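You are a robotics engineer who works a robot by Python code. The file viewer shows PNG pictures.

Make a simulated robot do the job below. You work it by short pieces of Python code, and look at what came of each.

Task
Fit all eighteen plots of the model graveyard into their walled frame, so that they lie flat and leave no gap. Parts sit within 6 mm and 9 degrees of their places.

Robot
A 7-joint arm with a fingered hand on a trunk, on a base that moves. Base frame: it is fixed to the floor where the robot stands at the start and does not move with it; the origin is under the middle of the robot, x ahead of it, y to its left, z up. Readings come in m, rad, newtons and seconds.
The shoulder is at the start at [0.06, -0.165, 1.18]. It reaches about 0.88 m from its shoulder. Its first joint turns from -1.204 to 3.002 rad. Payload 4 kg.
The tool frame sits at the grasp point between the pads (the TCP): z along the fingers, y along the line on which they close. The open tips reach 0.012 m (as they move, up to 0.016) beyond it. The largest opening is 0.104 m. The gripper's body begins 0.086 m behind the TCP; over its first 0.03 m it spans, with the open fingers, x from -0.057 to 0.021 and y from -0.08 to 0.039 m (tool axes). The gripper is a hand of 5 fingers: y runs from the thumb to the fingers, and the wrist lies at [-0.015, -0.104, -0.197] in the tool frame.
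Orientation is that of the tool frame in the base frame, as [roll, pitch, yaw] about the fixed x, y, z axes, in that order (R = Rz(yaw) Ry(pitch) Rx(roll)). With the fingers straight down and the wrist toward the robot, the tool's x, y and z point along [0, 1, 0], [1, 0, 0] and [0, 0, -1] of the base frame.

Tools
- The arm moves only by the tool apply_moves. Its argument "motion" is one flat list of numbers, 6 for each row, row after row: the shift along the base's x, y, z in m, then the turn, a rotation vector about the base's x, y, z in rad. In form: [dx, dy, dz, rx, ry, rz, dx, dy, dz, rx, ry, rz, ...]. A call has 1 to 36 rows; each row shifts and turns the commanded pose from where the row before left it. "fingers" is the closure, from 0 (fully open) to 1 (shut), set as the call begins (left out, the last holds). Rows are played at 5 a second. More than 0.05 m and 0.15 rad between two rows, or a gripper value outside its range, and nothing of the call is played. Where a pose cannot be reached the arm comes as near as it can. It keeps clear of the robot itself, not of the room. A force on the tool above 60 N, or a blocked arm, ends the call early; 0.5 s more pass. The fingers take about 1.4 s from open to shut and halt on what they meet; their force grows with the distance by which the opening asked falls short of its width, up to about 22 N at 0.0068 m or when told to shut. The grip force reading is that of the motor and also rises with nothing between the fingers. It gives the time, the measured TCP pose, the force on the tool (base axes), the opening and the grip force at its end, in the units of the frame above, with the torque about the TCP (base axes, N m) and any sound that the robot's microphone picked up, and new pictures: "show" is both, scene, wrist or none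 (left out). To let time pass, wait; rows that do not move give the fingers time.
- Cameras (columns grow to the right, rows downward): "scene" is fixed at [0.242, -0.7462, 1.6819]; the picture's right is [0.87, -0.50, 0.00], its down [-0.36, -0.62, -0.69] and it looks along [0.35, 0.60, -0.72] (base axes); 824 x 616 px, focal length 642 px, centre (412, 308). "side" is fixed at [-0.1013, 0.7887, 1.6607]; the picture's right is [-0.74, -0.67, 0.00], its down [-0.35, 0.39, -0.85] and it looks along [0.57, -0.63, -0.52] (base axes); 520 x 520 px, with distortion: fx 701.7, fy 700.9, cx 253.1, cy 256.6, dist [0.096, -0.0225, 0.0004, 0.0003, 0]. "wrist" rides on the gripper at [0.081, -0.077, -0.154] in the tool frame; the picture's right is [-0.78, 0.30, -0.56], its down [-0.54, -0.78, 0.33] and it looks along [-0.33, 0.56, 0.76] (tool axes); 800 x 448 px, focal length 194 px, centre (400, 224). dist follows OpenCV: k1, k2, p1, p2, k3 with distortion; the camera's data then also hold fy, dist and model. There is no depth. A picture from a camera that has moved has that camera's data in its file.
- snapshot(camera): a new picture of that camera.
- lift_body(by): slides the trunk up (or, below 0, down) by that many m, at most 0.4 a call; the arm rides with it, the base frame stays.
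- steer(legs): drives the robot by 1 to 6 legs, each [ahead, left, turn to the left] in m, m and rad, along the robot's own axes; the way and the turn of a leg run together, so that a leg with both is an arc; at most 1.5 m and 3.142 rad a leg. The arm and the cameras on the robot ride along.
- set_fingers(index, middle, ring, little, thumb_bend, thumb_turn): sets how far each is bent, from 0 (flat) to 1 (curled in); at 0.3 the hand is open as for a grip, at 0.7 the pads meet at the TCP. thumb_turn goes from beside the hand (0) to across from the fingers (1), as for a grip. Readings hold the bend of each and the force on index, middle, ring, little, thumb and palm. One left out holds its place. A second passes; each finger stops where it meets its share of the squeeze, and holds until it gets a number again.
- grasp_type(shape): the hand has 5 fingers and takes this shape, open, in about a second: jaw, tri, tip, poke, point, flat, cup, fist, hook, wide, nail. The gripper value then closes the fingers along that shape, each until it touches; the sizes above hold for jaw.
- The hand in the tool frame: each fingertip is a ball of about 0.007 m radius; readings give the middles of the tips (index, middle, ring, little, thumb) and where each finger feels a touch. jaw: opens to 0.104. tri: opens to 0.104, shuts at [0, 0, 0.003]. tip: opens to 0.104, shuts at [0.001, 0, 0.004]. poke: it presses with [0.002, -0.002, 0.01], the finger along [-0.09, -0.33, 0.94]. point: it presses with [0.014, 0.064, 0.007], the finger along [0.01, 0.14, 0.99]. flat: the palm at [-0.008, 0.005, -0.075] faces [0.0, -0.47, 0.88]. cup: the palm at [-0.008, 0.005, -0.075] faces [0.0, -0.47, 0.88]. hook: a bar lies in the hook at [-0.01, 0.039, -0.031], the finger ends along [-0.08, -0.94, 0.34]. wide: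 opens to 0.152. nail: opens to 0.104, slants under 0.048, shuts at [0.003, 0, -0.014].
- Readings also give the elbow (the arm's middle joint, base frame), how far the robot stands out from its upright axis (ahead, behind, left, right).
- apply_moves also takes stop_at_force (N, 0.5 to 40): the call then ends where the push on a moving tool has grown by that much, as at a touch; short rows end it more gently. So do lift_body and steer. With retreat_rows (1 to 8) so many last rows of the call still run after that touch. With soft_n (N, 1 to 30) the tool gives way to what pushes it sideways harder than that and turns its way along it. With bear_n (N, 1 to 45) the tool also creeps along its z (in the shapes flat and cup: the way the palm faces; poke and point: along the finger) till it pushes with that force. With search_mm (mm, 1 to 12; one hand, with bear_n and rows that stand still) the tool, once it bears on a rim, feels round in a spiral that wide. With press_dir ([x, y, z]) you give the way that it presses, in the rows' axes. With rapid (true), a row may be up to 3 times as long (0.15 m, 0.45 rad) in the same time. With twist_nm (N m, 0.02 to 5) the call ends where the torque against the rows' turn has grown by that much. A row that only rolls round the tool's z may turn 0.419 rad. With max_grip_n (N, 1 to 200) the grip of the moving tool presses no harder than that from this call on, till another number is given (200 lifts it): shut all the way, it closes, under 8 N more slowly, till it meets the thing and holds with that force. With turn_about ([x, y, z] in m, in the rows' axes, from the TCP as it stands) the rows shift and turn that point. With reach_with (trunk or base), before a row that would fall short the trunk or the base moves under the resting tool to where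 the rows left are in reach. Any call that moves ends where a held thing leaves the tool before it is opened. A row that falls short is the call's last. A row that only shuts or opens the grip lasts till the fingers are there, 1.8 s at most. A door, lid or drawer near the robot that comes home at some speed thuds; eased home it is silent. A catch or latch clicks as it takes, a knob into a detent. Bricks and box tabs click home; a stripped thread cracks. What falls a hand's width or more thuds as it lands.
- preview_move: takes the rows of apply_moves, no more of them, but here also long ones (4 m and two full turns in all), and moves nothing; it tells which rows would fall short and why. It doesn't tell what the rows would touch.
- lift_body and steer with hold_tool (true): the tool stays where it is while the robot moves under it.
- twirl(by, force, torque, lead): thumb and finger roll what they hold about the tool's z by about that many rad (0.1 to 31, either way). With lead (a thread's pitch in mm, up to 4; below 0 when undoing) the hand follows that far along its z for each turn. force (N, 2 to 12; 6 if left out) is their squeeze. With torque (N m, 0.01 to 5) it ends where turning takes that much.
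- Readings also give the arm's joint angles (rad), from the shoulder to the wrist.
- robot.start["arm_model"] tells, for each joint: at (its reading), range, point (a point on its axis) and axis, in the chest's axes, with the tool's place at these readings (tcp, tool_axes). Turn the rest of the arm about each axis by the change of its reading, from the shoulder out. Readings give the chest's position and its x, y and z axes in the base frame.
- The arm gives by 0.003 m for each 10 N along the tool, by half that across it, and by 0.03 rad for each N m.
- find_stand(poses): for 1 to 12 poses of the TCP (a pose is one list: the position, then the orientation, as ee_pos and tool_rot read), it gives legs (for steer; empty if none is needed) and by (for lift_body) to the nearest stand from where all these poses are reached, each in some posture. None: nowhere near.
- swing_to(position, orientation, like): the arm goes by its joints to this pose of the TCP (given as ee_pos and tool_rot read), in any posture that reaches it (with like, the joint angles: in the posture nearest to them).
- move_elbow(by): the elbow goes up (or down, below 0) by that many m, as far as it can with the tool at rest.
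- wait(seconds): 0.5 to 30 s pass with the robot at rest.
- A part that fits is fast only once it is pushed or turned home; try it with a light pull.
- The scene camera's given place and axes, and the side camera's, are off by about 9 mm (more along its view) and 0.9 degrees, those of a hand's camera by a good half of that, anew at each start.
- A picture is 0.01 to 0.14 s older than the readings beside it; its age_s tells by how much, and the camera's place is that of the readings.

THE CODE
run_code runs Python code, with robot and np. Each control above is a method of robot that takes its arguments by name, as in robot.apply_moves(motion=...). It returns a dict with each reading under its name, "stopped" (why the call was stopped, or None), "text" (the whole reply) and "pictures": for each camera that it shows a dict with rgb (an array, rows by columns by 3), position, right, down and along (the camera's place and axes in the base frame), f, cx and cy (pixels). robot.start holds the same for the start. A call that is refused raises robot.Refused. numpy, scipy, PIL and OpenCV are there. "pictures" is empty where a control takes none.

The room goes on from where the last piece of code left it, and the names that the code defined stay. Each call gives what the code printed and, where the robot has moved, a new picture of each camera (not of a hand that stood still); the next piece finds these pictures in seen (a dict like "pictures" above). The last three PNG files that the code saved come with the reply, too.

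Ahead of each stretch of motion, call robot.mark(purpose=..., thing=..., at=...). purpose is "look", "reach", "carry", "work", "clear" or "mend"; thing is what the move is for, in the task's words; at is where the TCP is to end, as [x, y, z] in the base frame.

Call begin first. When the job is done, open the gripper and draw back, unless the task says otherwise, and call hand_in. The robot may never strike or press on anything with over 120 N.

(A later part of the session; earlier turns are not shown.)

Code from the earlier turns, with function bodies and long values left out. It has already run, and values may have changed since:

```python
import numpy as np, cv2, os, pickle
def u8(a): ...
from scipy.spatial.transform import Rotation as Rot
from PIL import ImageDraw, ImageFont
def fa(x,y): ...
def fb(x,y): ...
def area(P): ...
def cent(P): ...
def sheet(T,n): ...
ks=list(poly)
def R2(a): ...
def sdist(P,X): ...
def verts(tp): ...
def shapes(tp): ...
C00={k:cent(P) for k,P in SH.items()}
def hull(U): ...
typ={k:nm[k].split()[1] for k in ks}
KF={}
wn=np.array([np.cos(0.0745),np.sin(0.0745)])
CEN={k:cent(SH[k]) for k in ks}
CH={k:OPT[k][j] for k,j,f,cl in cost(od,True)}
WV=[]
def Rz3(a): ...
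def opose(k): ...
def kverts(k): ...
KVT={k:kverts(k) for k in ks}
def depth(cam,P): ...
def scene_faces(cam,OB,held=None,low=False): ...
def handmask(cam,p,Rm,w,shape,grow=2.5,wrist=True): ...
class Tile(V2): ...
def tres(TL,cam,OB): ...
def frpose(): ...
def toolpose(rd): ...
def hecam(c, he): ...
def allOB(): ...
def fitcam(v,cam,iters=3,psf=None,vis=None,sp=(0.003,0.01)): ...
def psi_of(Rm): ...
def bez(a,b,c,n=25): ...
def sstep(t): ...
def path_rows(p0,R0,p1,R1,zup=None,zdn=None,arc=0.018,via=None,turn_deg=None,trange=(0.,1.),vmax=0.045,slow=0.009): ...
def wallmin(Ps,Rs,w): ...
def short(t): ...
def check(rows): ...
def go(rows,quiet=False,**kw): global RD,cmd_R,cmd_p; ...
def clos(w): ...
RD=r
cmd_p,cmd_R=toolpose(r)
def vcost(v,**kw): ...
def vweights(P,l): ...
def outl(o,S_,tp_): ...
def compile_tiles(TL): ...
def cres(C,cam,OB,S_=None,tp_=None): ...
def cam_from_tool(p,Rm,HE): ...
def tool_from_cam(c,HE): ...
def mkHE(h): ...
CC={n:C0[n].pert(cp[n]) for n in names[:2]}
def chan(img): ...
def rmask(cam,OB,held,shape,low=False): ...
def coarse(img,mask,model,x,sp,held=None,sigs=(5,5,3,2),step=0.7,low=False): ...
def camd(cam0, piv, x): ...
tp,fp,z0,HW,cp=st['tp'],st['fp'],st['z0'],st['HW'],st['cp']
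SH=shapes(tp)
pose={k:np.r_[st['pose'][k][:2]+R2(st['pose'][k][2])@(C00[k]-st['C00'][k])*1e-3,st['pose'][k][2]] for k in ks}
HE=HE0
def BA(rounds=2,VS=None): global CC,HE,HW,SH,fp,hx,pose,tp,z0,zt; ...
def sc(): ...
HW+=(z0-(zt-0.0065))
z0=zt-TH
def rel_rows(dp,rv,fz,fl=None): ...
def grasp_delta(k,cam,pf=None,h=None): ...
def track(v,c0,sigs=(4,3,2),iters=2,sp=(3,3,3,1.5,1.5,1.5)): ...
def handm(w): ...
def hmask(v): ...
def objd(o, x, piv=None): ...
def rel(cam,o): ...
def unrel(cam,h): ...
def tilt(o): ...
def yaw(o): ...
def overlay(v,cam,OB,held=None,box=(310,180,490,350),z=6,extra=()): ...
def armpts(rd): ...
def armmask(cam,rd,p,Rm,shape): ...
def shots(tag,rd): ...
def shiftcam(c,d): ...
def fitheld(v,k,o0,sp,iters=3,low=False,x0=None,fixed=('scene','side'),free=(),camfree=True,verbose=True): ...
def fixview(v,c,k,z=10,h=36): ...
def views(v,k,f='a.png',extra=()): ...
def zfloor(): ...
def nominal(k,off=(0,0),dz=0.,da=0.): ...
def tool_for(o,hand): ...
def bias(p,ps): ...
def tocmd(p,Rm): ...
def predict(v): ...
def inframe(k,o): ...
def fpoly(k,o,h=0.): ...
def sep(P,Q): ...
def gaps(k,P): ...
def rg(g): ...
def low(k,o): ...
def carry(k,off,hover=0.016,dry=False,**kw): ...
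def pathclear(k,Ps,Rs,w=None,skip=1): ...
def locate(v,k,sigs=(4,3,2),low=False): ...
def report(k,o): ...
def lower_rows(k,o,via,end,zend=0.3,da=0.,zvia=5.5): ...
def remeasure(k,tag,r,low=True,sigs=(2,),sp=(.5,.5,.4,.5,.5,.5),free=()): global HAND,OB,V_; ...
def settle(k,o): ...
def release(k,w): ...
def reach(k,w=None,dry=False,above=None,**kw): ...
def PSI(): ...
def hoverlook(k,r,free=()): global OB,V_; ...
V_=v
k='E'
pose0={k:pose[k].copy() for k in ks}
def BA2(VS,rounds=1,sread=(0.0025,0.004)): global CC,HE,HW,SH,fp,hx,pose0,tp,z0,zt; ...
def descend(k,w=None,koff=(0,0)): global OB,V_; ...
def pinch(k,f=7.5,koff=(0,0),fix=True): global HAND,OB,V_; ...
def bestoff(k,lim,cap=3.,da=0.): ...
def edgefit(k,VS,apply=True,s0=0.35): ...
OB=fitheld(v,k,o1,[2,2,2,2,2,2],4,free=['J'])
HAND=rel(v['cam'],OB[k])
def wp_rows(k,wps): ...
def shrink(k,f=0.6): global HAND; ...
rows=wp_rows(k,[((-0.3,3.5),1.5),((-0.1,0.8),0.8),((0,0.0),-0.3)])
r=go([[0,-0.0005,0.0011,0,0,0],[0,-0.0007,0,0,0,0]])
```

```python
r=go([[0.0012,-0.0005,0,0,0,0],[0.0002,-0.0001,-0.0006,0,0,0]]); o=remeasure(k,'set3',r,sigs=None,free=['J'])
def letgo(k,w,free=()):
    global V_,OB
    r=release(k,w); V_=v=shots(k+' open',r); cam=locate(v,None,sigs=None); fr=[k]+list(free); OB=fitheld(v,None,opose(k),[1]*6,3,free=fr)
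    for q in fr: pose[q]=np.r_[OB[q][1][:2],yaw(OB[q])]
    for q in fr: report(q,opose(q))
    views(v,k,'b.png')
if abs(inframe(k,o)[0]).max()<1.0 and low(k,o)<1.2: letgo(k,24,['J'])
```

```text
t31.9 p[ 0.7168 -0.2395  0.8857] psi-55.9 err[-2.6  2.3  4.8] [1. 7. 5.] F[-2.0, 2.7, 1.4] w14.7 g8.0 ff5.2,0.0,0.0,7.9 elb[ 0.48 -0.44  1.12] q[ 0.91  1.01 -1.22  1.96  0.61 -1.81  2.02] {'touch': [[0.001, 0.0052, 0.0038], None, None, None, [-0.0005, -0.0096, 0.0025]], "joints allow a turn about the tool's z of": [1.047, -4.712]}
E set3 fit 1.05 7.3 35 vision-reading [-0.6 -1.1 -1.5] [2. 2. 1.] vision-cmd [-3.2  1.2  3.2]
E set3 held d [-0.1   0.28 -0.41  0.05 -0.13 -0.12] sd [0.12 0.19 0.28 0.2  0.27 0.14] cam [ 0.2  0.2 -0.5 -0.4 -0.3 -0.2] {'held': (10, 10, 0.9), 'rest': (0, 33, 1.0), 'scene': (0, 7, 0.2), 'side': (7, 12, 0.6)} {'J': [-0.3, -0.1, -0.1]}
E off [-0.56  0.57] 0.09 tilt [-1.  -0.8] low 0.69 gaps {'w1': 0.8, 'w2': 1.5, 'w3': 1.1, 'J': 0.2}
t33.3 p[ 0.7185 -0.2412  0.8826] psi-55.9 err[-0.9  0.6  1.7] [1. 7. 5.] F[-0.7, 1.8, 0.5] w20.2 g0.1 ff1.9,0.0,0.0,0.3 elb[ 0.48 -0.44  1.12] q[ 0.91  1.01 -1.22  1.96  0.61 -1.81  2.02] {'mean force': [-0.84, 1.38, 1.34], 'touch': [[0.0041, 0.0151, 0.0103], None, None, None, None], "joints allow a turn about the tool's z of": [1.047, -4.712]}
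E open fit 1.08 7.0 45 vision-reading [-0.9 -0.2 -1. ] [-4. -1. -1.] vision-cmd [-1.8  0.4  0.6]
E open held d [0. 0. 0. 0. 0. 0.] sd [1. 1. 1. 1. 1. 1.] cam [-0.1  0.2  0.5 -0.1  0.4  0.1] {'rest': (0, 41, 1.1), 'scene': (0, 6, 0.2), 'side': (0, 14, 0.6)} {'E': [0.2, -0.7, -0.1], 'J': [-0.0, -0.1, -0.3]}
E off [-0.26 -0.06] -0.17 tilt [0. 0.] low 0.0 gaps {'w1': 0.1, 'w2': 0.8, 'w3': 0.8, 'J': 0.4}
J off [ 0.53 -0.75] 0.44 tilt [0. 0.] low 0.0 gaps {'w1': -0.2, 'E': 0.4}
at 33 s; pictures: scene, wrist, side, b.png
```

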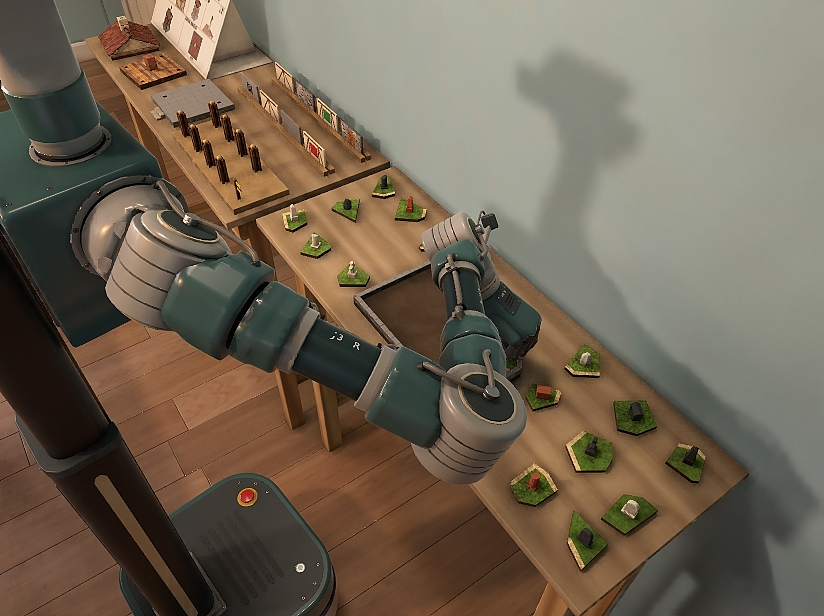

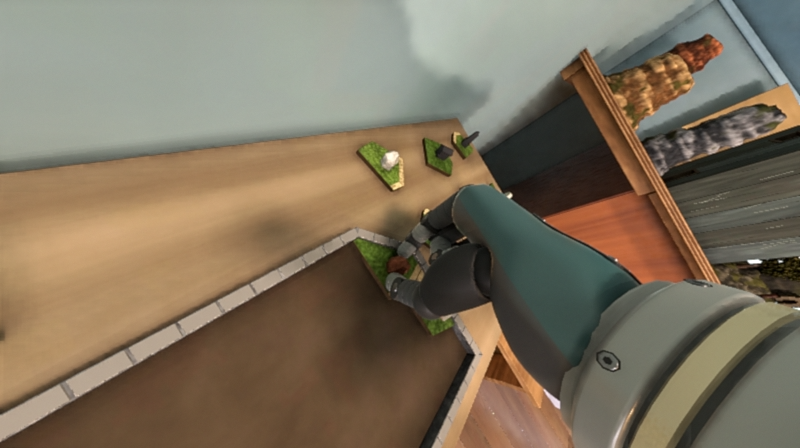

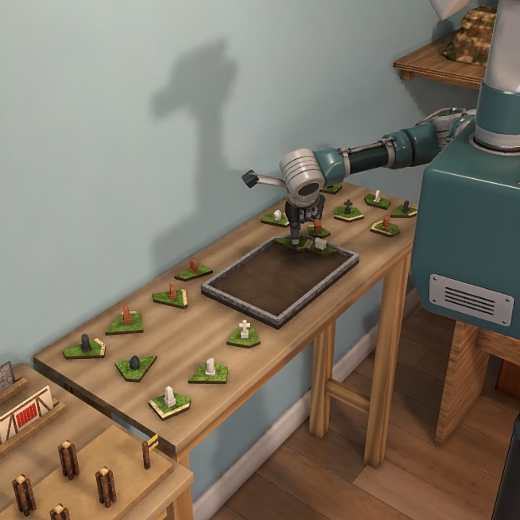

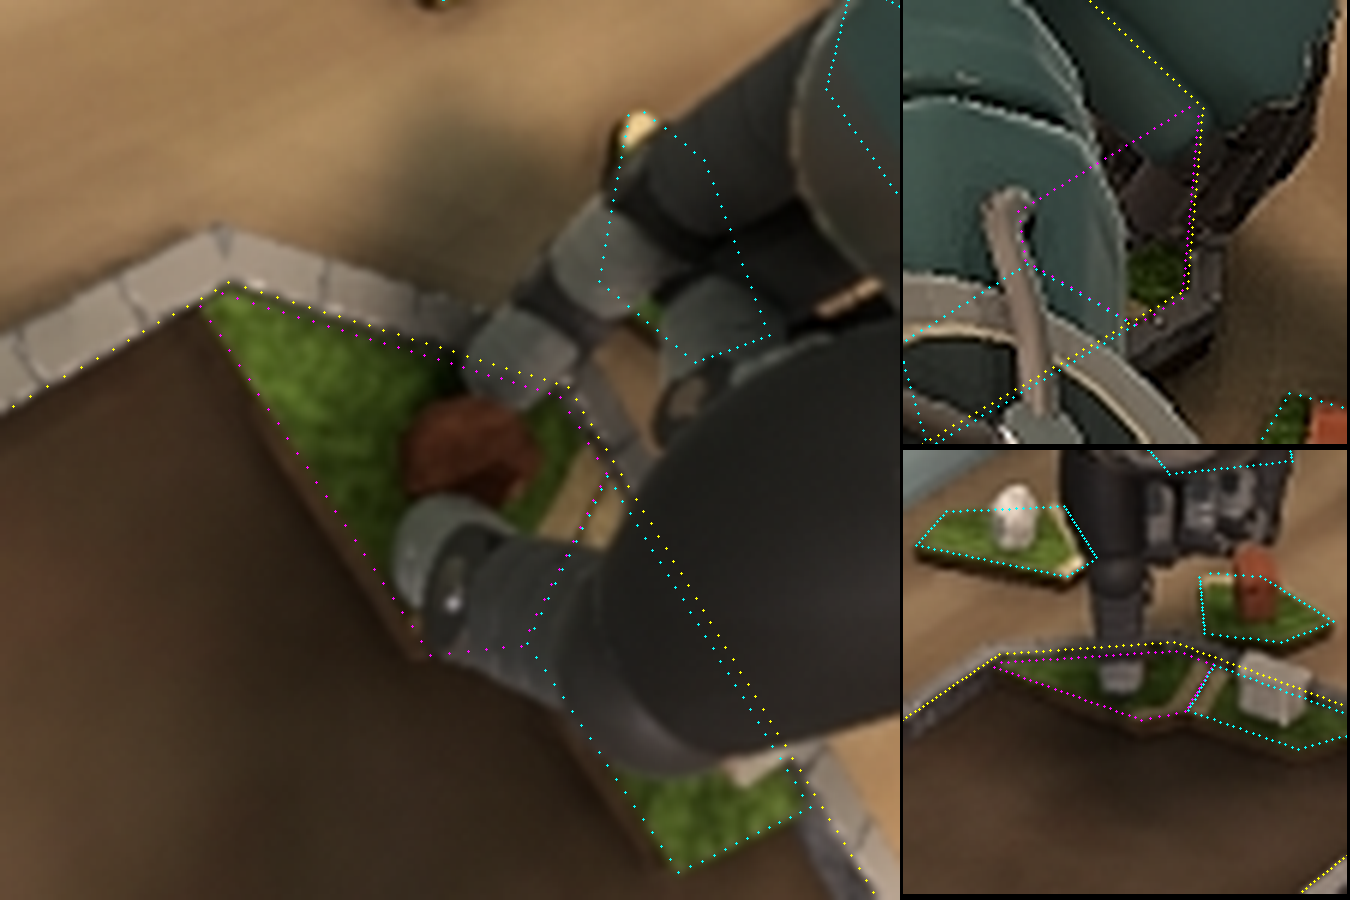

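```python
DF=0.0098
tb=[CC['scene'].onz(p,z0) for p in (fa(678,30),fb(1348,765))]; print([round(t[:2]@wn,4) for t in tb])
k='D'; print(CH[k]); r=reach(k,w=29)
if r: hoverlook(k,r,['J','E']); report('J',opose('J')); report('E',opose('E'))
```

```text
[np.float64(0.8557), np.float64(0.8585)]
{'pf': 90, 'pick': np.float64(-0.41451315462977334), 'w': 17.5, 'h': 13, 'pen': np.float64(2.1350354396809466), 'cl': {'G': np.float64(51.510035560220814), 'K': np.float64(42.599167590326886), 'L': np.float64(49.97961001268459), 'M': np.float64(1.1011671508924206)}, 'wc': np.float64(9.486406948058814), 'd': (np.float64(0.4849698687376179), np.float64(0.4786534059768701))}
11 rows; wall 12 clear (10.2, 'E') 
t35.8 p[ 0.8063 -0.0207  0.9064] psi-0.3 err[-2.5  2.8  2.7] [-0. -1. -2.] F[0.1, -0.6, 0.4] w29.9 g0.1 ff0.1,0.0,0.0,0.0 elb[ 0.56 -0.33  1.11] q[ 1.12  0.63 -1.31  1.68  0.6  -1.36  1.26] {"joints allow a turn about the tool's z of": [2.269, -2.618]}
D hover fit 1.01 5.6 59 vision-reading [1.7 0.  0. ] [ 1. -2. -0.] vision-cmd [-0.8  2.8  2.7]
D hover held d [0. 0. 0. 0. 0. 0.] sd [1. 1. 1. 1. 1. 1.] cam [-0.   0.   0.1 -0.2 -0.5 -0. ] {'rest': (0, 59, 1.0)} {'D': [0.5, 0.2, 0.0], 'J': [0.0, 0.0, 0.0], 'E': [0.0, -0.5, 0.0]}
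to go [  2.4  -1.8 -30.7] [-1.  3.  1.]
J off [ 0.55 -0.75] 0.46 tilt [0. 0.] low 0.0 gaps {'w1': -0.2, 'E': 0.2}
E off [-0.28 -0.56] -0.09 tilt [0. 0.] low 0.0 gaps {'w1': -0.4, 'w2': 0.5, 'w3': 0.9, 'J': 0.2}
at 36 s; pictures: scene, wrist, side, a.png
```

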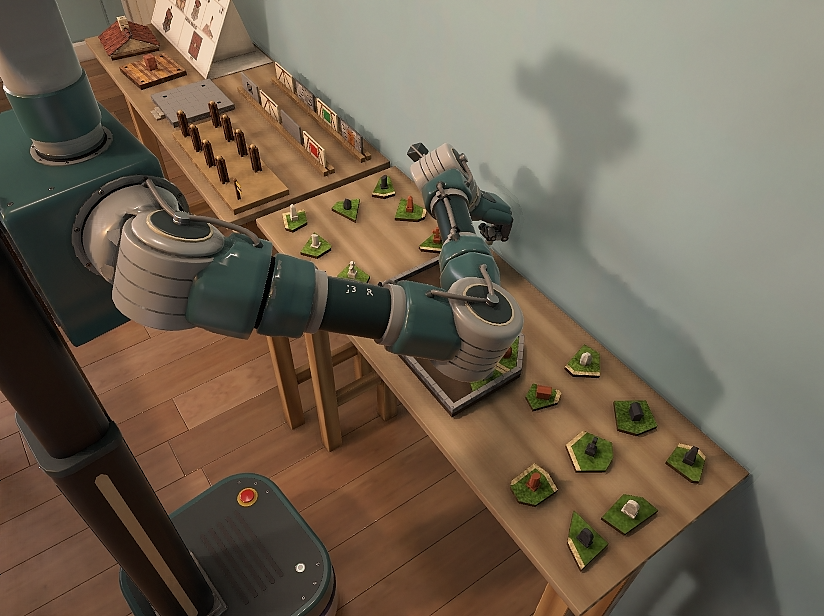

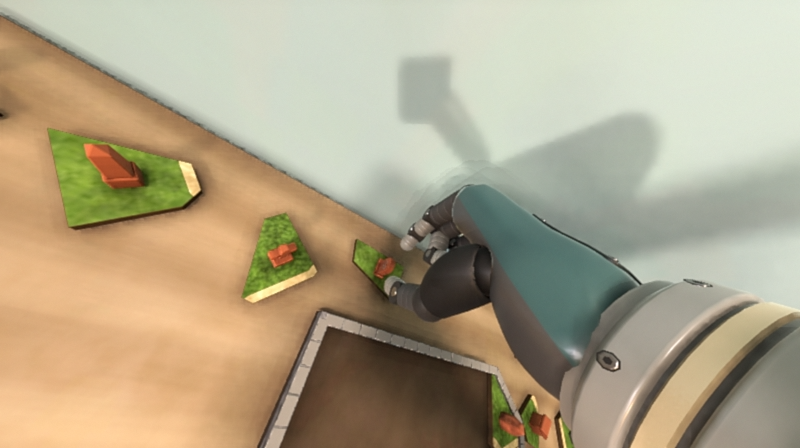

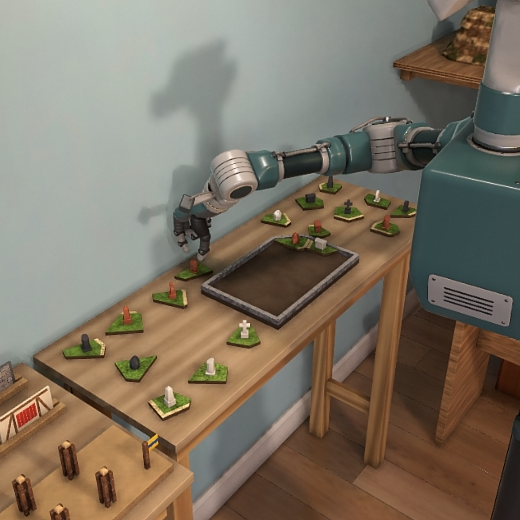

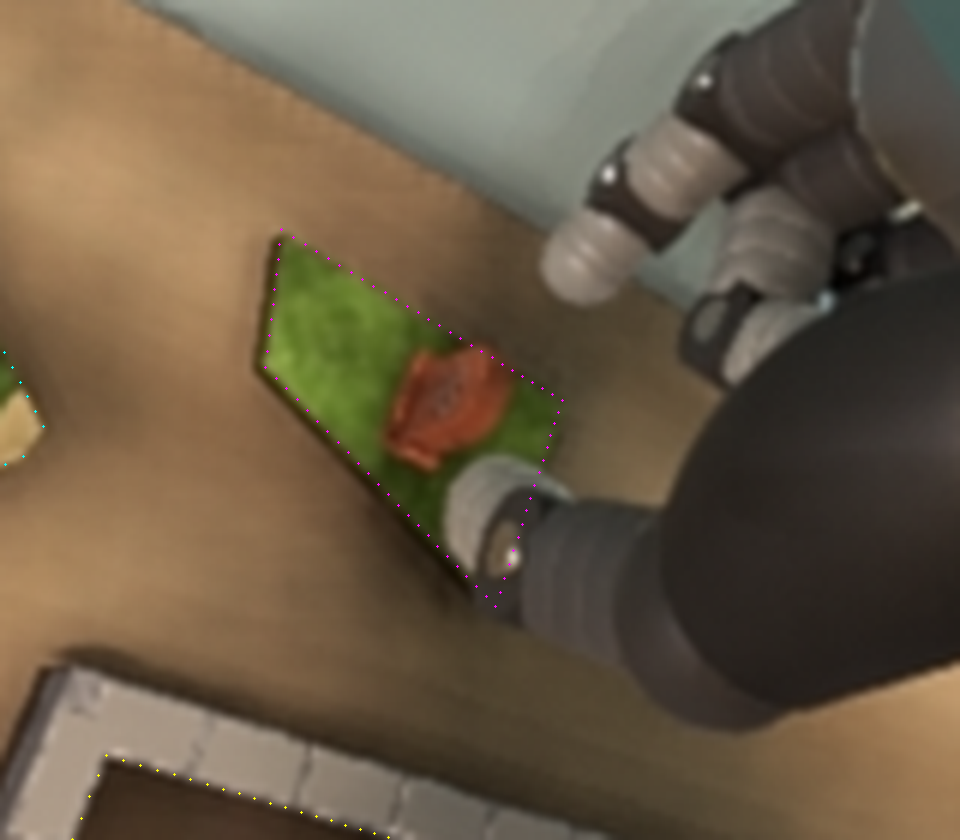

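```python
def recentre():
    S_=shapes(tp)
    for k in ks:
        c=cent(S_[k]); d=(c-C00[k])*1e-3; C00[k]=c; CEN[k]=c.copy()
        for Pd in(pose,pose0): Pd[k]=np.r_[Pd[k][:2]+R2(Pd[k][2])@d,Pd[k][2]]
        for v in WV:
            v.pop('CT',None)
            if 'OB' in v and k in v['OB']: a,b=v['OB'][k]; v['OB']=dict(v['OB'],**{k:(a,b+a@np.r_[d,0])})
        print(k,(d*1e3).round(1),end=' ')
    print()
recentre()
cmd_p=cmd_p+np.array([-1.3,1.7,2.3])*1e-3
def knobview(v,k,f='b.png',box=(360,230,440,310),z=12):
    im=overlay(v,v['cam'],{k:v['OB'][k]},k,box=box,z=z); d=ImageDraw.Draw(im); o=v['OB'][k]; T=lambda P:[tuple(q) for q in (v['cam'].proj(P)+.5-box[:2])*z]
    for Q,fs in zip(KVT[k],KF[typ[k]]):
        W=Q@o[0].T+o[1]
        for idx,nn in fs:
            if area(v['cam'].proj(W[idx]))<0: d.line(T(W[np.r_[idx,idx[0]]]),fill=(255,255,255))
    p,Rm=tool_from_cam(v['cam'],HE); ft=v['rd']['fingertips']
    for t in(ft[0],ft[4]):
        P=p+Rm@np.array(t); q=T(P[None])[0]; r_=0.007*194.2/depth(v['cam'],P)*z; d.ellipse([q[0]-r_,q[1]-r_,q[0]+r_,q[1]+r_],outline=(0,255,0))
    im.save(f)
e=descend(k); edgefit(k,WV[-2:]); V_['OB']=OB=allOB(); knobview(V_,k); views(V_,k); print(tool_from_cam(V_['cam'],HE)[1].T@grasp_delta(k,V_['cam'])[0]*1e3)
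```

```text
A [-0.9  2.3] B [-0.9  1.9] C [0.2 1.4] D [-0.8  0.2] E [-0.5  2.5] F [0.1 0.6] G [-0.8  1.4] H [-0.5  2.7] I [0.2 2.2] J [-0.3  2.5] K [-0.2  1.1] L [-0.3  0.2] M [-0.9  1. ] N [-0.3  1.8] O [0.3 2.3] P [-0.1  2.6] Q [-0.4  2.3] R [ 0.1 -0.1] 
t37.0 p[ 0.8082 -0.0228  0.8756] psi0.1 err[-1.9  0.   0.3] [-5.  4.  5.] F[1.1, -0.4, -0.8] w29.9 g0.0 ff0.0,0.0,0.0,0.0 elb[ 0.56 -0.32  1.1 ] q[ 1.09  0.62 -1.35  1.63  0.57 -1.3   1.26] {"joints allow a turn about the tool's z of": [2.094, -2.443]}
D down fit 1.03 5.6 56 vision-reading [ 2.2  0.5 -0.1] [ 1. -6.  1.] vision-cmd [0.3 0.5 0.2]
left to go, tool axes [ 0.6  0.1 -0.3] [ 4. -2. -8.]
D edges [-0.04 -0.39 -0.02 -0.17] pose [-0.33 -0.05 -0.22]
[ 0.57053492 -0.22980004 -0.31572877]
at 37 s; pictures: scene, wrist, side, b.png, a.png
```

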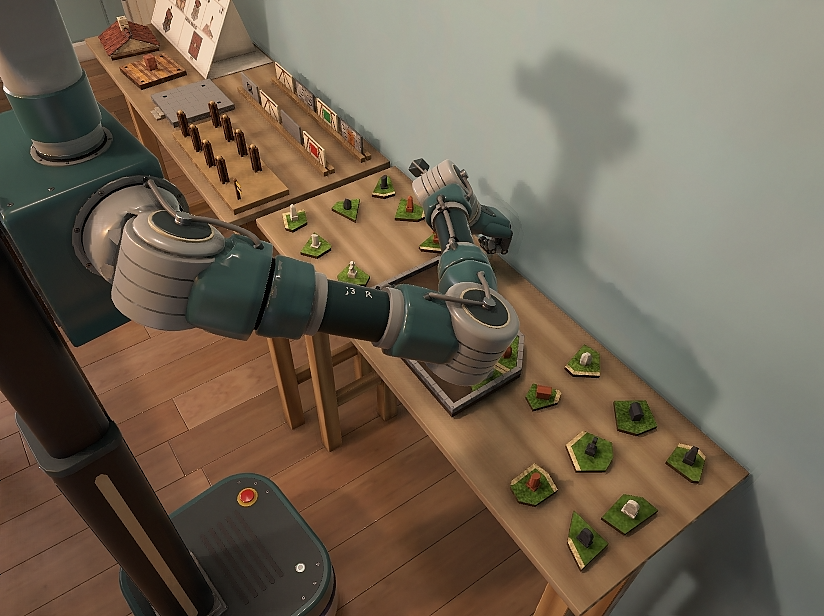

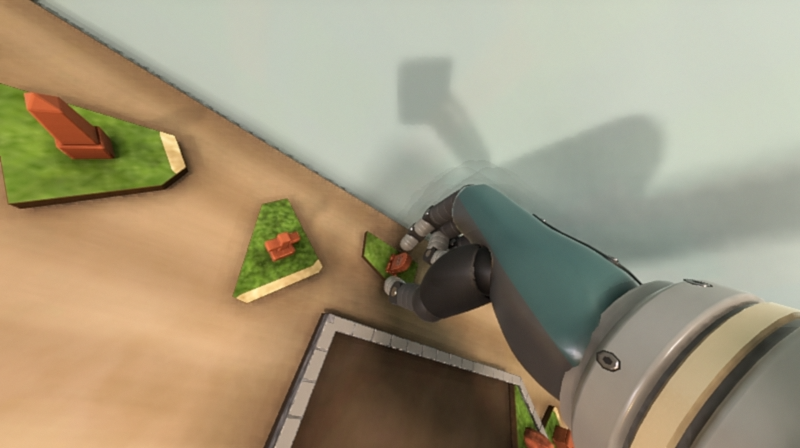

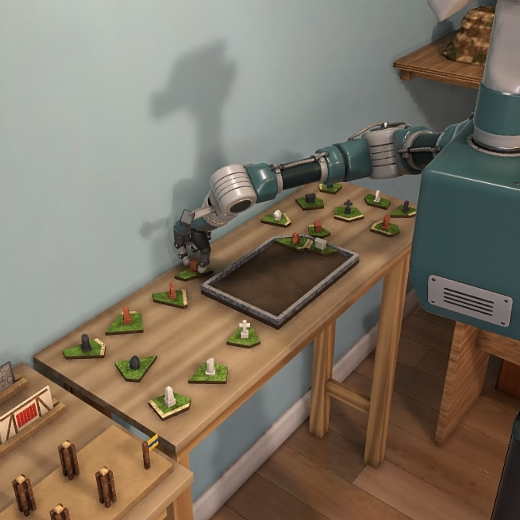

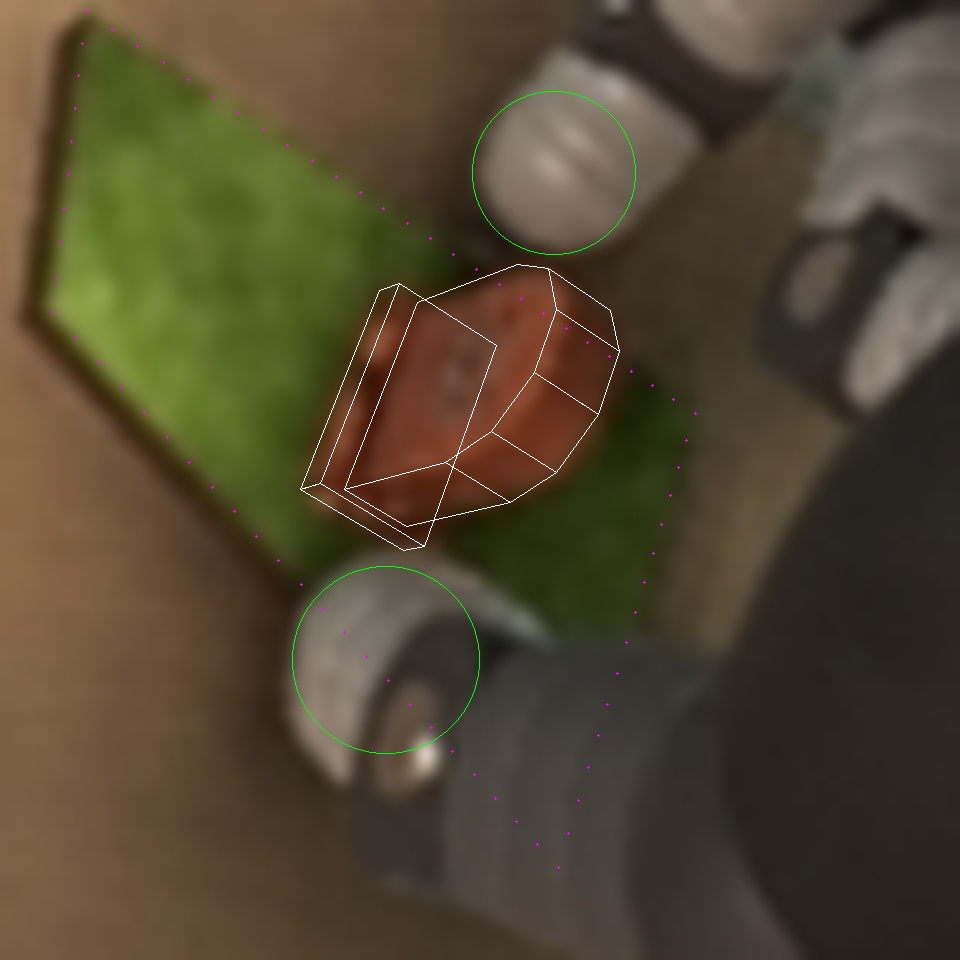

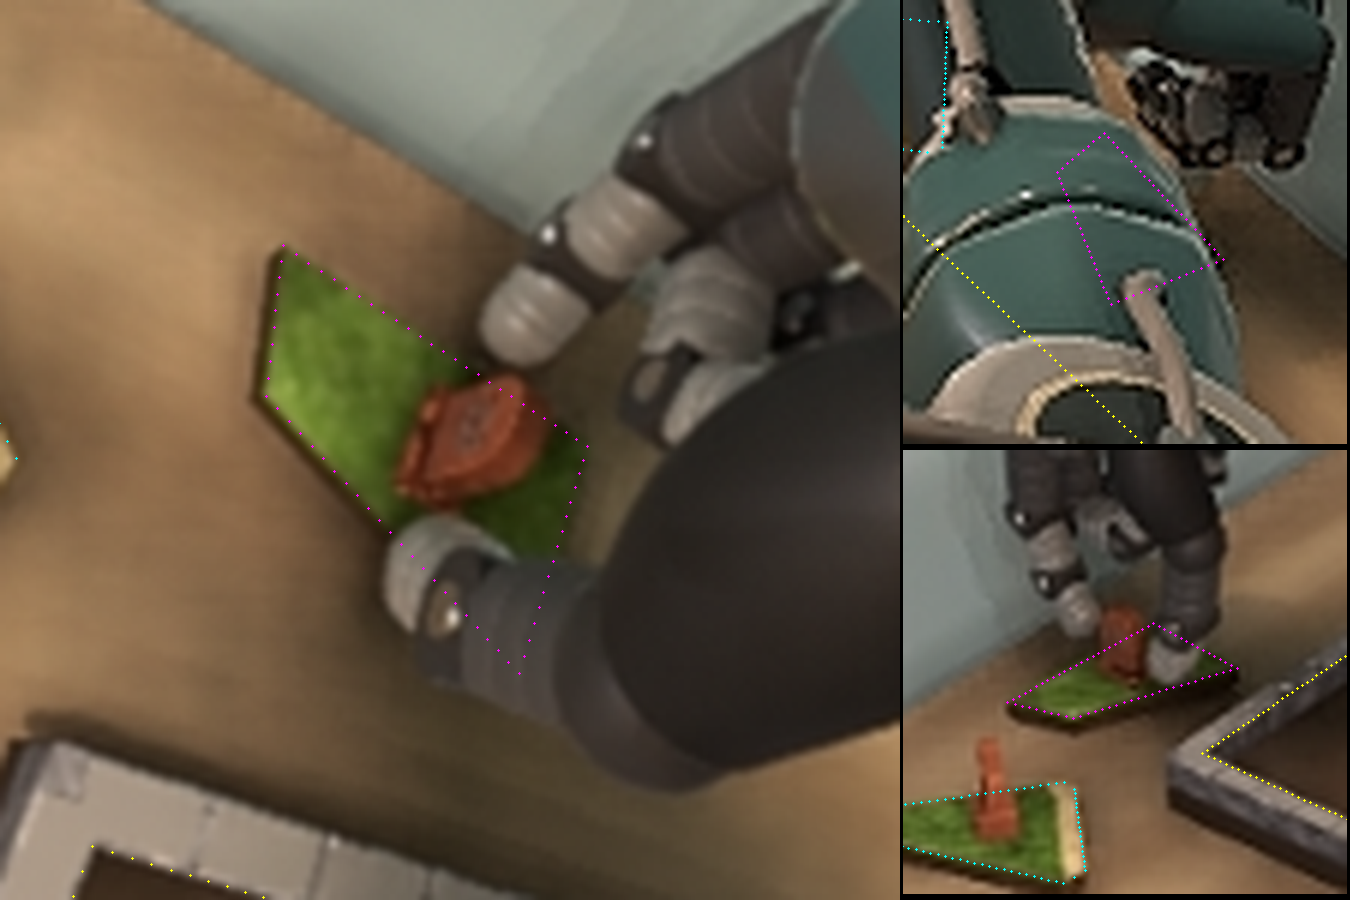

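```python
r=pinch(k,f=7.5)
ok=np.abs(tilt(OB[k])).max()<4 and r['width']>0.010
def fingerwall(k,o,w):
    """least gap (mm) between the fingertips and the frame's wall with plot k at pose o"""
    p,Rm=tool_for(o,HAND); Hm=handm(w)[:24]; Pw=Hm[:,:3]*1e-3@Rm.T+p; Q=(Pw[:,:2]-fp[:2])@R2(fp[2])*1e3; V=verts(tp); d=sdist(np.array([V['c%d'%i] for i in range(5)]),Q)
    return (np.hypot(np.maximum(np.maximum(-d,d-9),0),np.maximum((Pw[:,2]-z0-HW)*1e3,0))-Hm[:,3]).min().round(1)
print('finger-wall',fingerwall(k,nominal(k),17.5),fingerwall(k,nominal(k),24))
if ok:
    shrink(k); r=carry(k,(-3.5,-3.5),hover=0.014)
    if r: o=remeasure(k,'over',r,low=False,sigs=(4,3,2),sp=(.8,.8,.6,.7,.7,.8)); views(V_,k,'b.png')
```

```text
t38.2 p[ 0.8101 -0.022   0.8761] psi-0.9 err[0.3 0.2 0.5] [1. 3. 2.] F[-0.4, -0.2, 0.0] w10.4 g7.6 ff4.6,0.0,0.0,4.6 elb[ 0.57 -0.32  1.1 ] q[ 1.09  0.62 -1.34  1.63  0.56 -1.3   1.28] {'mean force': [-0.02, -0.03, 0.62], 'touch': [[0.0012, 0.0051, 0.0043], None, None, None, [0.0001, -0.0112, 0.0033]], "joints allow a turn about the tool's z of": [2.094, -2.443]}
D shut fit 0.97 6.2 50 vision-reading [ 1.3  0.6 -0.1] [-1. -7.  0.] vision-cmd [1.6 0.8 0.4]
D shut held d [-0.99  0.01 -0.37 -0.08 -1.11  1.86] sd [0.24 0.22 0.43 0.35 0.43 0.22] cam [-0.1  0.1  0.1 -0.   0.1  0.1] {'held': (9, 9, 1.0), 'rest': (0, 50, 1.0), 'side': (5, 13, 0.5)} {}
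tilt [-2.1  0.1] lowest corner over table -1.22
finger-wall 2.4 2.2
17 rows; wall 12 clear (53.0, 'C') 
t42.1 p[ 0.7076 -0.0107  0.9031] psi91.2 err[-0.3  1.8  0.3] [4. 1. 6.] F[-0.6, -0.3, 0.1] w8.7 g6.9 ff7.4,0.0,0.0,7.3 elb[ 0.54 -0.38  1.13] q[ 1.14  0.8  -1.34  1.67  1.65 -1.   -0.68] {'touch': [[0.0006, 0.0054, 0.004], None, None, None, [-0.0005, -0.0096, 0.0035]], "joints allow a turn about the tool's z of": [3.142, -2.618]}
D over fit 0.82 7.0 46 vision-reading [ 0.7  0.8 -1. ] [-0.  1. -1.] vision-cmd [ 0.4  2.6 -0.8]
D over held d [-0.21 -0.71  0.39 -0.32 -0.32 -0.65] sd [0.19 0.18 0.34 0.35 0.28 0.16] cam [-0.   0.1 -0.1  0.1 -0.2 -0. ] {'held': (8, 8, 1.0), 'rest': (0, 42, 0.8), 'side': (6, 11, 0.5)} {}
D off [-3.5  -2.76] -0.86 tilt [-0.5  0.4] low 13.81 gaps {'w3': 4.0, 'w4': 3.4}
at 42 s; pictures: scene, wrist, side, a.png, b.png
```

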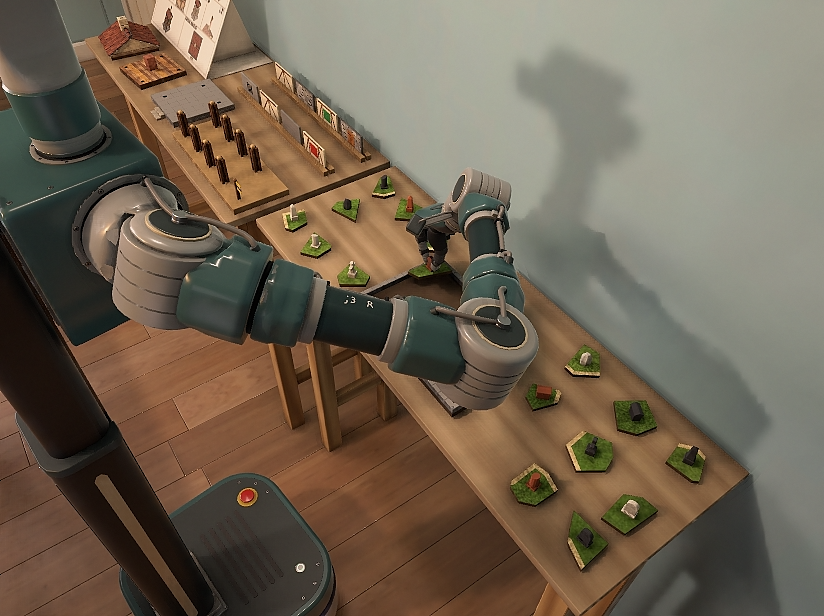

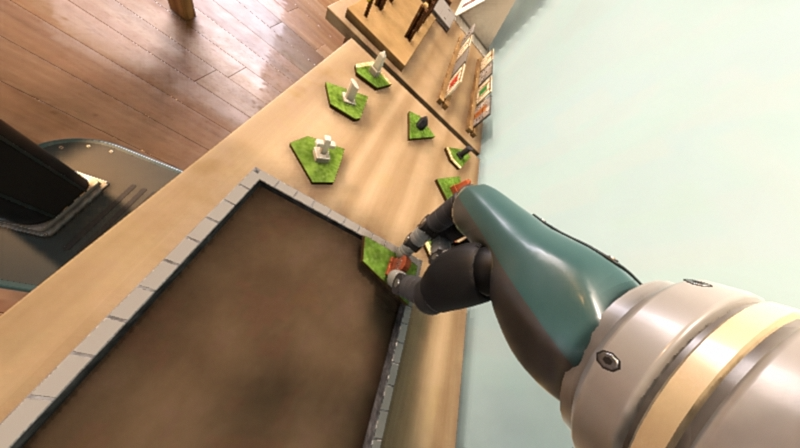

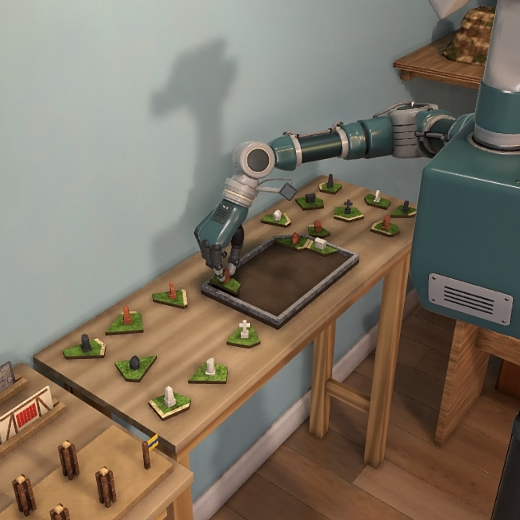

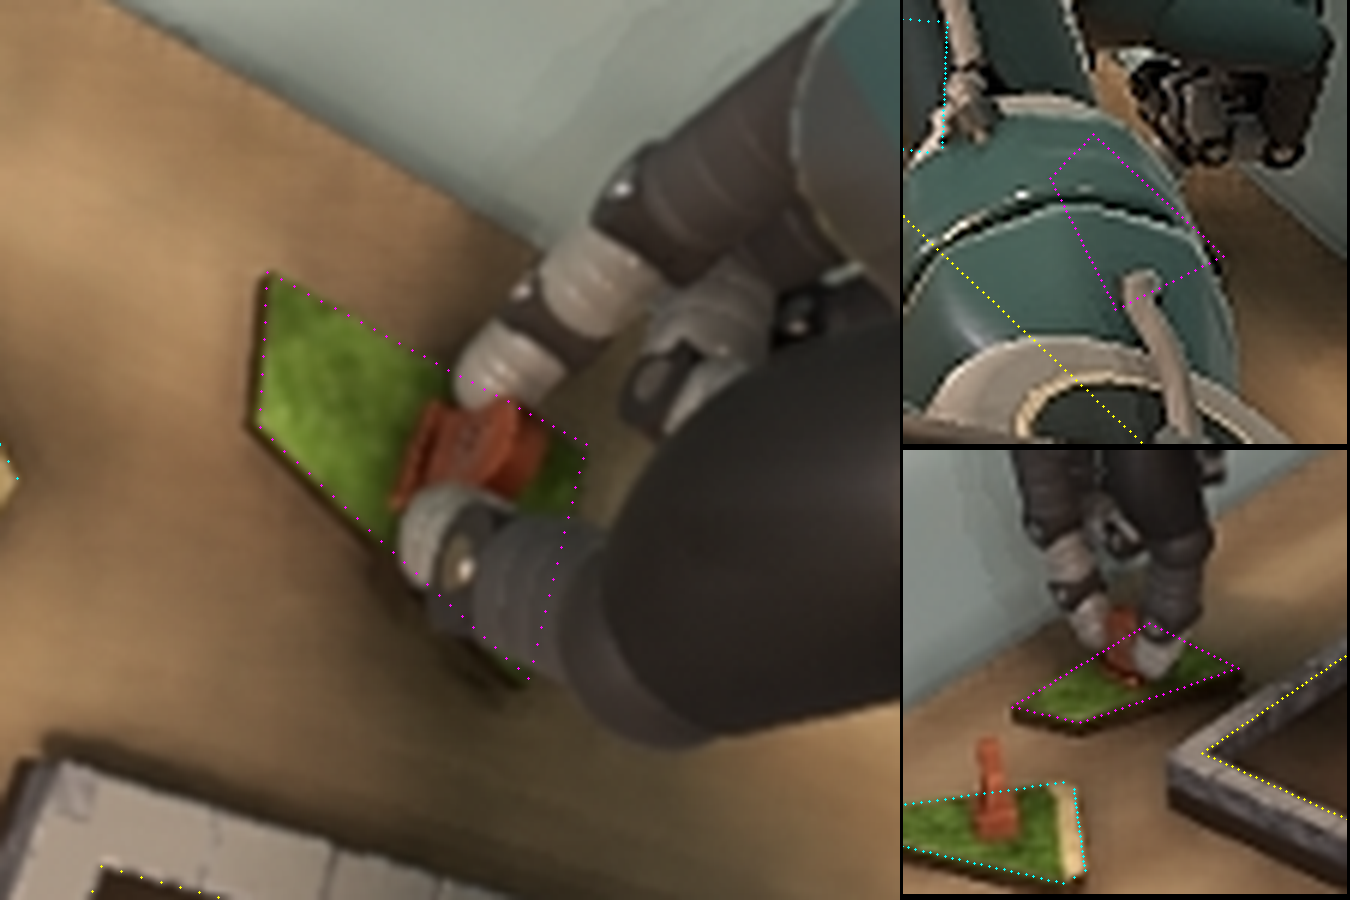

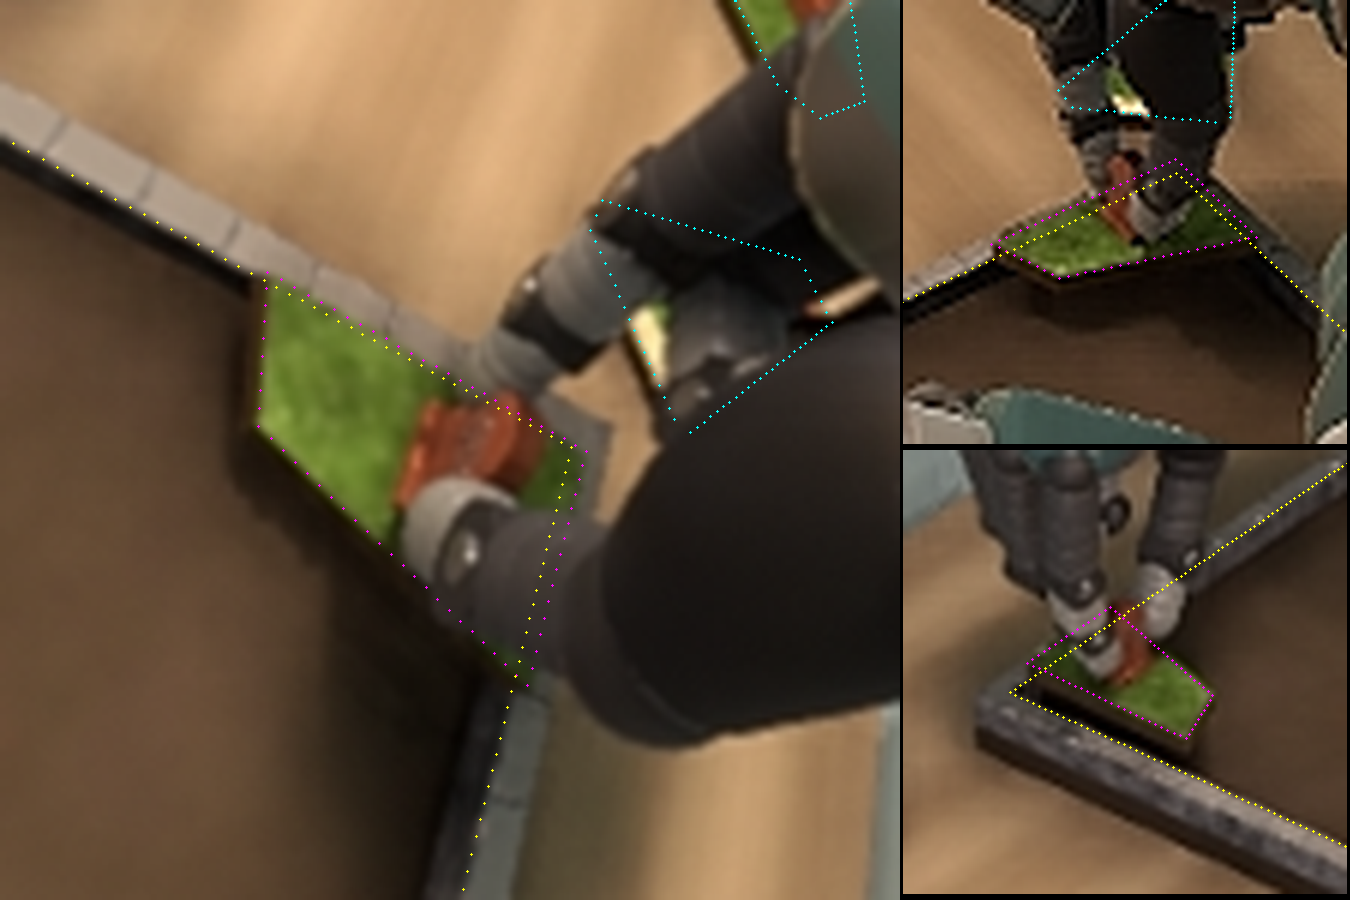

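```python
print(RD['fingertips'])
shrink(k,0.8)
r=go(wp_rows(k,[((-3.2,-3),11),((-2.5,-2.5),6),((-1.2,-1.2),2.5),((-0.3,-0.3),1.2)])); o=remeasure(k,'low',r); views(V_,k)
```

```text
[[0.0006, 0.0095, 0.0048], [-0.0093, -0.0021, -0.0585], [-0.0249, -0.0033, -0.0664], [-0.0374, -0.006, -0.0696], [0.0005, -0.0166, 0.0024]]
t43.0 p[ 0.7101 -0.0092  0.8905] psi92.0 err[-0.8  0.7  0.7] [ 3. -1.  4.] F[-0.1, 0.9, -0.1] w8.7 g7.1 ff7.4,0.1,0.0,7.4 elb[ 0.54 -0.37  1.12] q[ 1.12  0.78 -1.34  1.63  1.66 -0.99 -0.72] {'touch': [[0.0004, 0.0054, 0.0038], None, None, None, [-0.0001, -0.0099, 0.0032]], "joints allow a turn about the tool's z of": [3.316, -2.443]}
D low fit 0.79 6.5 44 vision-reading [ 0.7  1.  -0.9] [-0.  1. -1.] vision-cmd [-0.1  1.7 -0.1]
D low held d [-0.45 -0.58  1.48  0.04  0.03 -0.05] sd [0.16 0.19 0.35 0.3  0.23 0.16] cam [ 0.   0.  -0.   0.  -0.1 -0. ] {'held': (8, 8, 0.9), 'rest': (0, 42, 0.9), 'side': (5, 11, 0.5)} {}
D off [-1.38 -1.79] -0.2 tilt [0. 0.] low 3.42 gaps {'w3': 2.2, 'w4': 2.8}
at 43 s; pictures: scene, wrist, side, a.png
```

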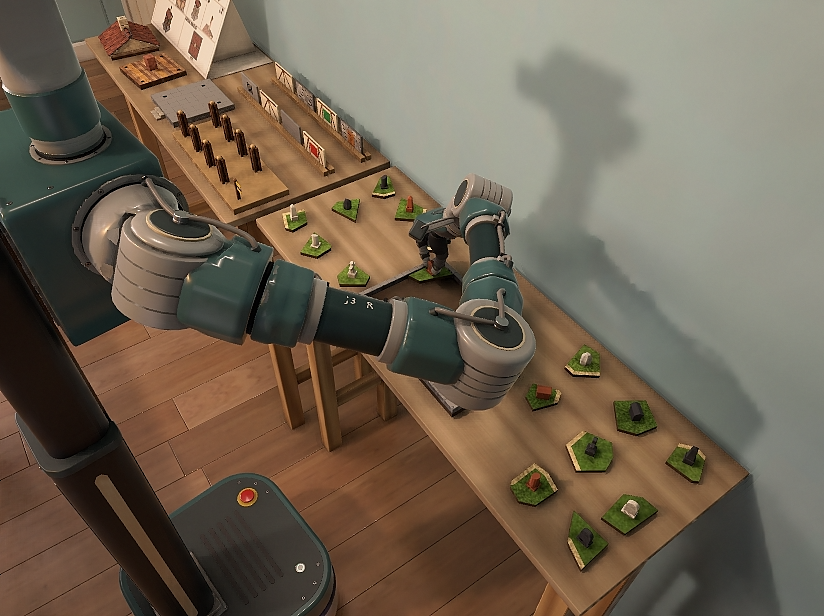

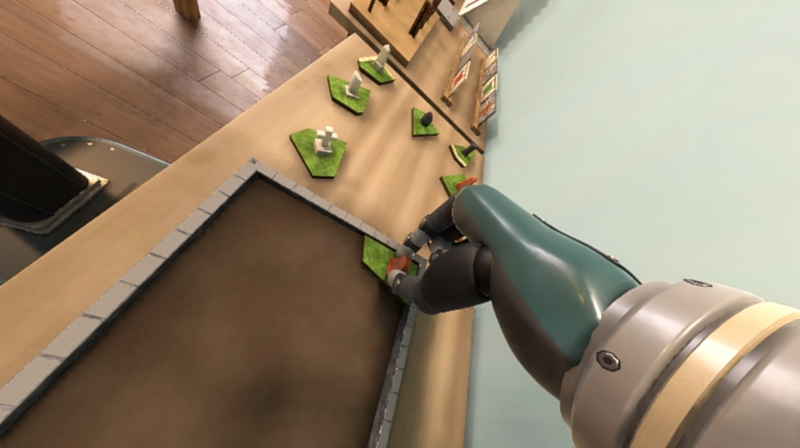

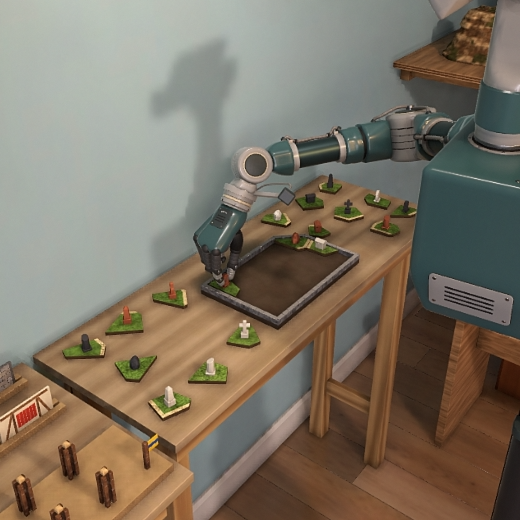

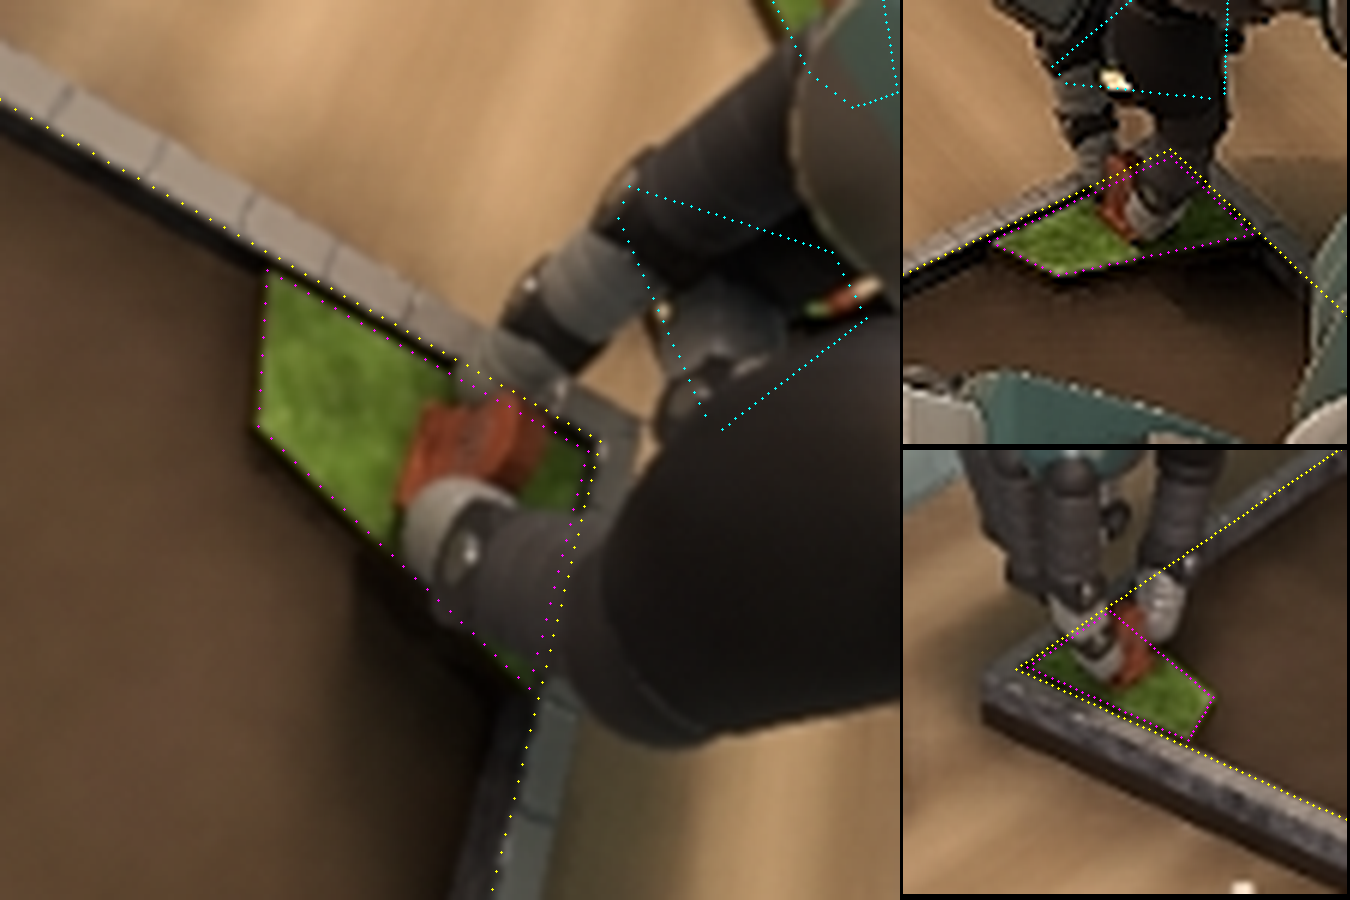

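```python
def armmask(cam,rd,p,Rm,shape):
    m=handmask(cam,p,Rm,max(rd['width']*1e3-2.5,2),shape,grow=1.5,wrist=False).astype(np.uint8); Hm=handm(20)[-7:]
    sp=[np.r_[Rm@h[:3]*1e-3+p,h[3]*1e-3*0.92] for h in Hm]; A=armpts(rd); el=np.array(rd['elbow'])
    def circ(s):
        u=cam.proj(s[:3]); r_=s[3]*cam.fx/depth(cam,s[:3]); a=np.linspace(0,6.283,16); return u+r_*np.c_[np.cos(a),np.sin(a)]
    for grp in([sp[0]],[sp[1]],[np.r_[sp[1][:3],.042],sp[2]],sp[2:],[np.r_[A[5],.036],np.r_[el,.048]],[np.r_[el,.066]],[np.r_[el,.052],np.r_[A[1],.056]]):
        cv2.fillConvexPoly(m,np.clip(hull(np.vstack([circ(s) for s in grp])),-1e4,1e4).round().astype(np.int32),1)
    return m>0
T=[]
for v in (V_,[u for u in WV if u['tag']=='E set'][0],[u for u in WV if u['tag']=='J set'][0]):
    p,Rm=tool_from_cam(v['cam'],HE)
    for c,sl in(('scene',np.s_[150:450,280:620]),('side',np.s_[100:400,130:470])):
        im=v['fix'][c].copy(); m=armmask(CC[c],v['rd'],p,Rm,im.shape[:2]); im[m]=im[m]*.6+[80,0,0]; T.append(cv2.resize(u8(im[sl]),None,fx=2,fy=2))
sheet(T[0::2]+T[1::2],3).save('b.png')
for tag in('D over','D low'):
    v=[u for u in WV if u['tag']==tag][0]; O2=fitheld(v,k,v['OB'][k],[2,2,2,1,1,2],3,low=tag=='D low'); report(k,O2[k]); h=rel(v['cam'],O2[k]); print(HE[1].T@h[1]*1e3+HE[0]*1e3)
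OB=O2; HAND=rel(V_['cam'],OB[k])
```

```text
D over held d [-0.1  -0.42  0.83 -0.47 -0.62 -0.42] sd [0.16 0.16 0.33 0.28 0.34 0.17] cam [-0.  0. -0.  0. -0.  0.] {'held': (9, 9, 0.8), 'rest': (0, 42, 0.8), 'scene': (5, 6, 0.5), 'side': (6, 12, 0.5)} {}
D off [-3.63 -3.17] -1.64 tilt [-1.6  1.2] low 13.68 gaps {'w3': 3.8, 'w4': 3.4}
[ 0.20824583 -3.36492387 15.29096263]
D low held d [-0.02 -0.24  0.46 -0.03 -0.35 -0.17] sd [0.16 0.21 0.37 0.31 0.28 0.19] cam [ 0. -0. -0.  0. -0. -0.] {'held': (8, 8, 0.9), 'rest': (0, 42, 0.9), 'scene': (5, 6, 0.7), 'side': (5, 11, 0.4)} {}
D off [-1.42 -2.03] -0.52 tilt [-0.7  0.1] low 3.4 gaps {'w3': 2.0, 'w4': 2.9}
[ 0.65253216 -3.73886699 14.14939402]
at 43 s; pictures: none, as the robot has not moved
```

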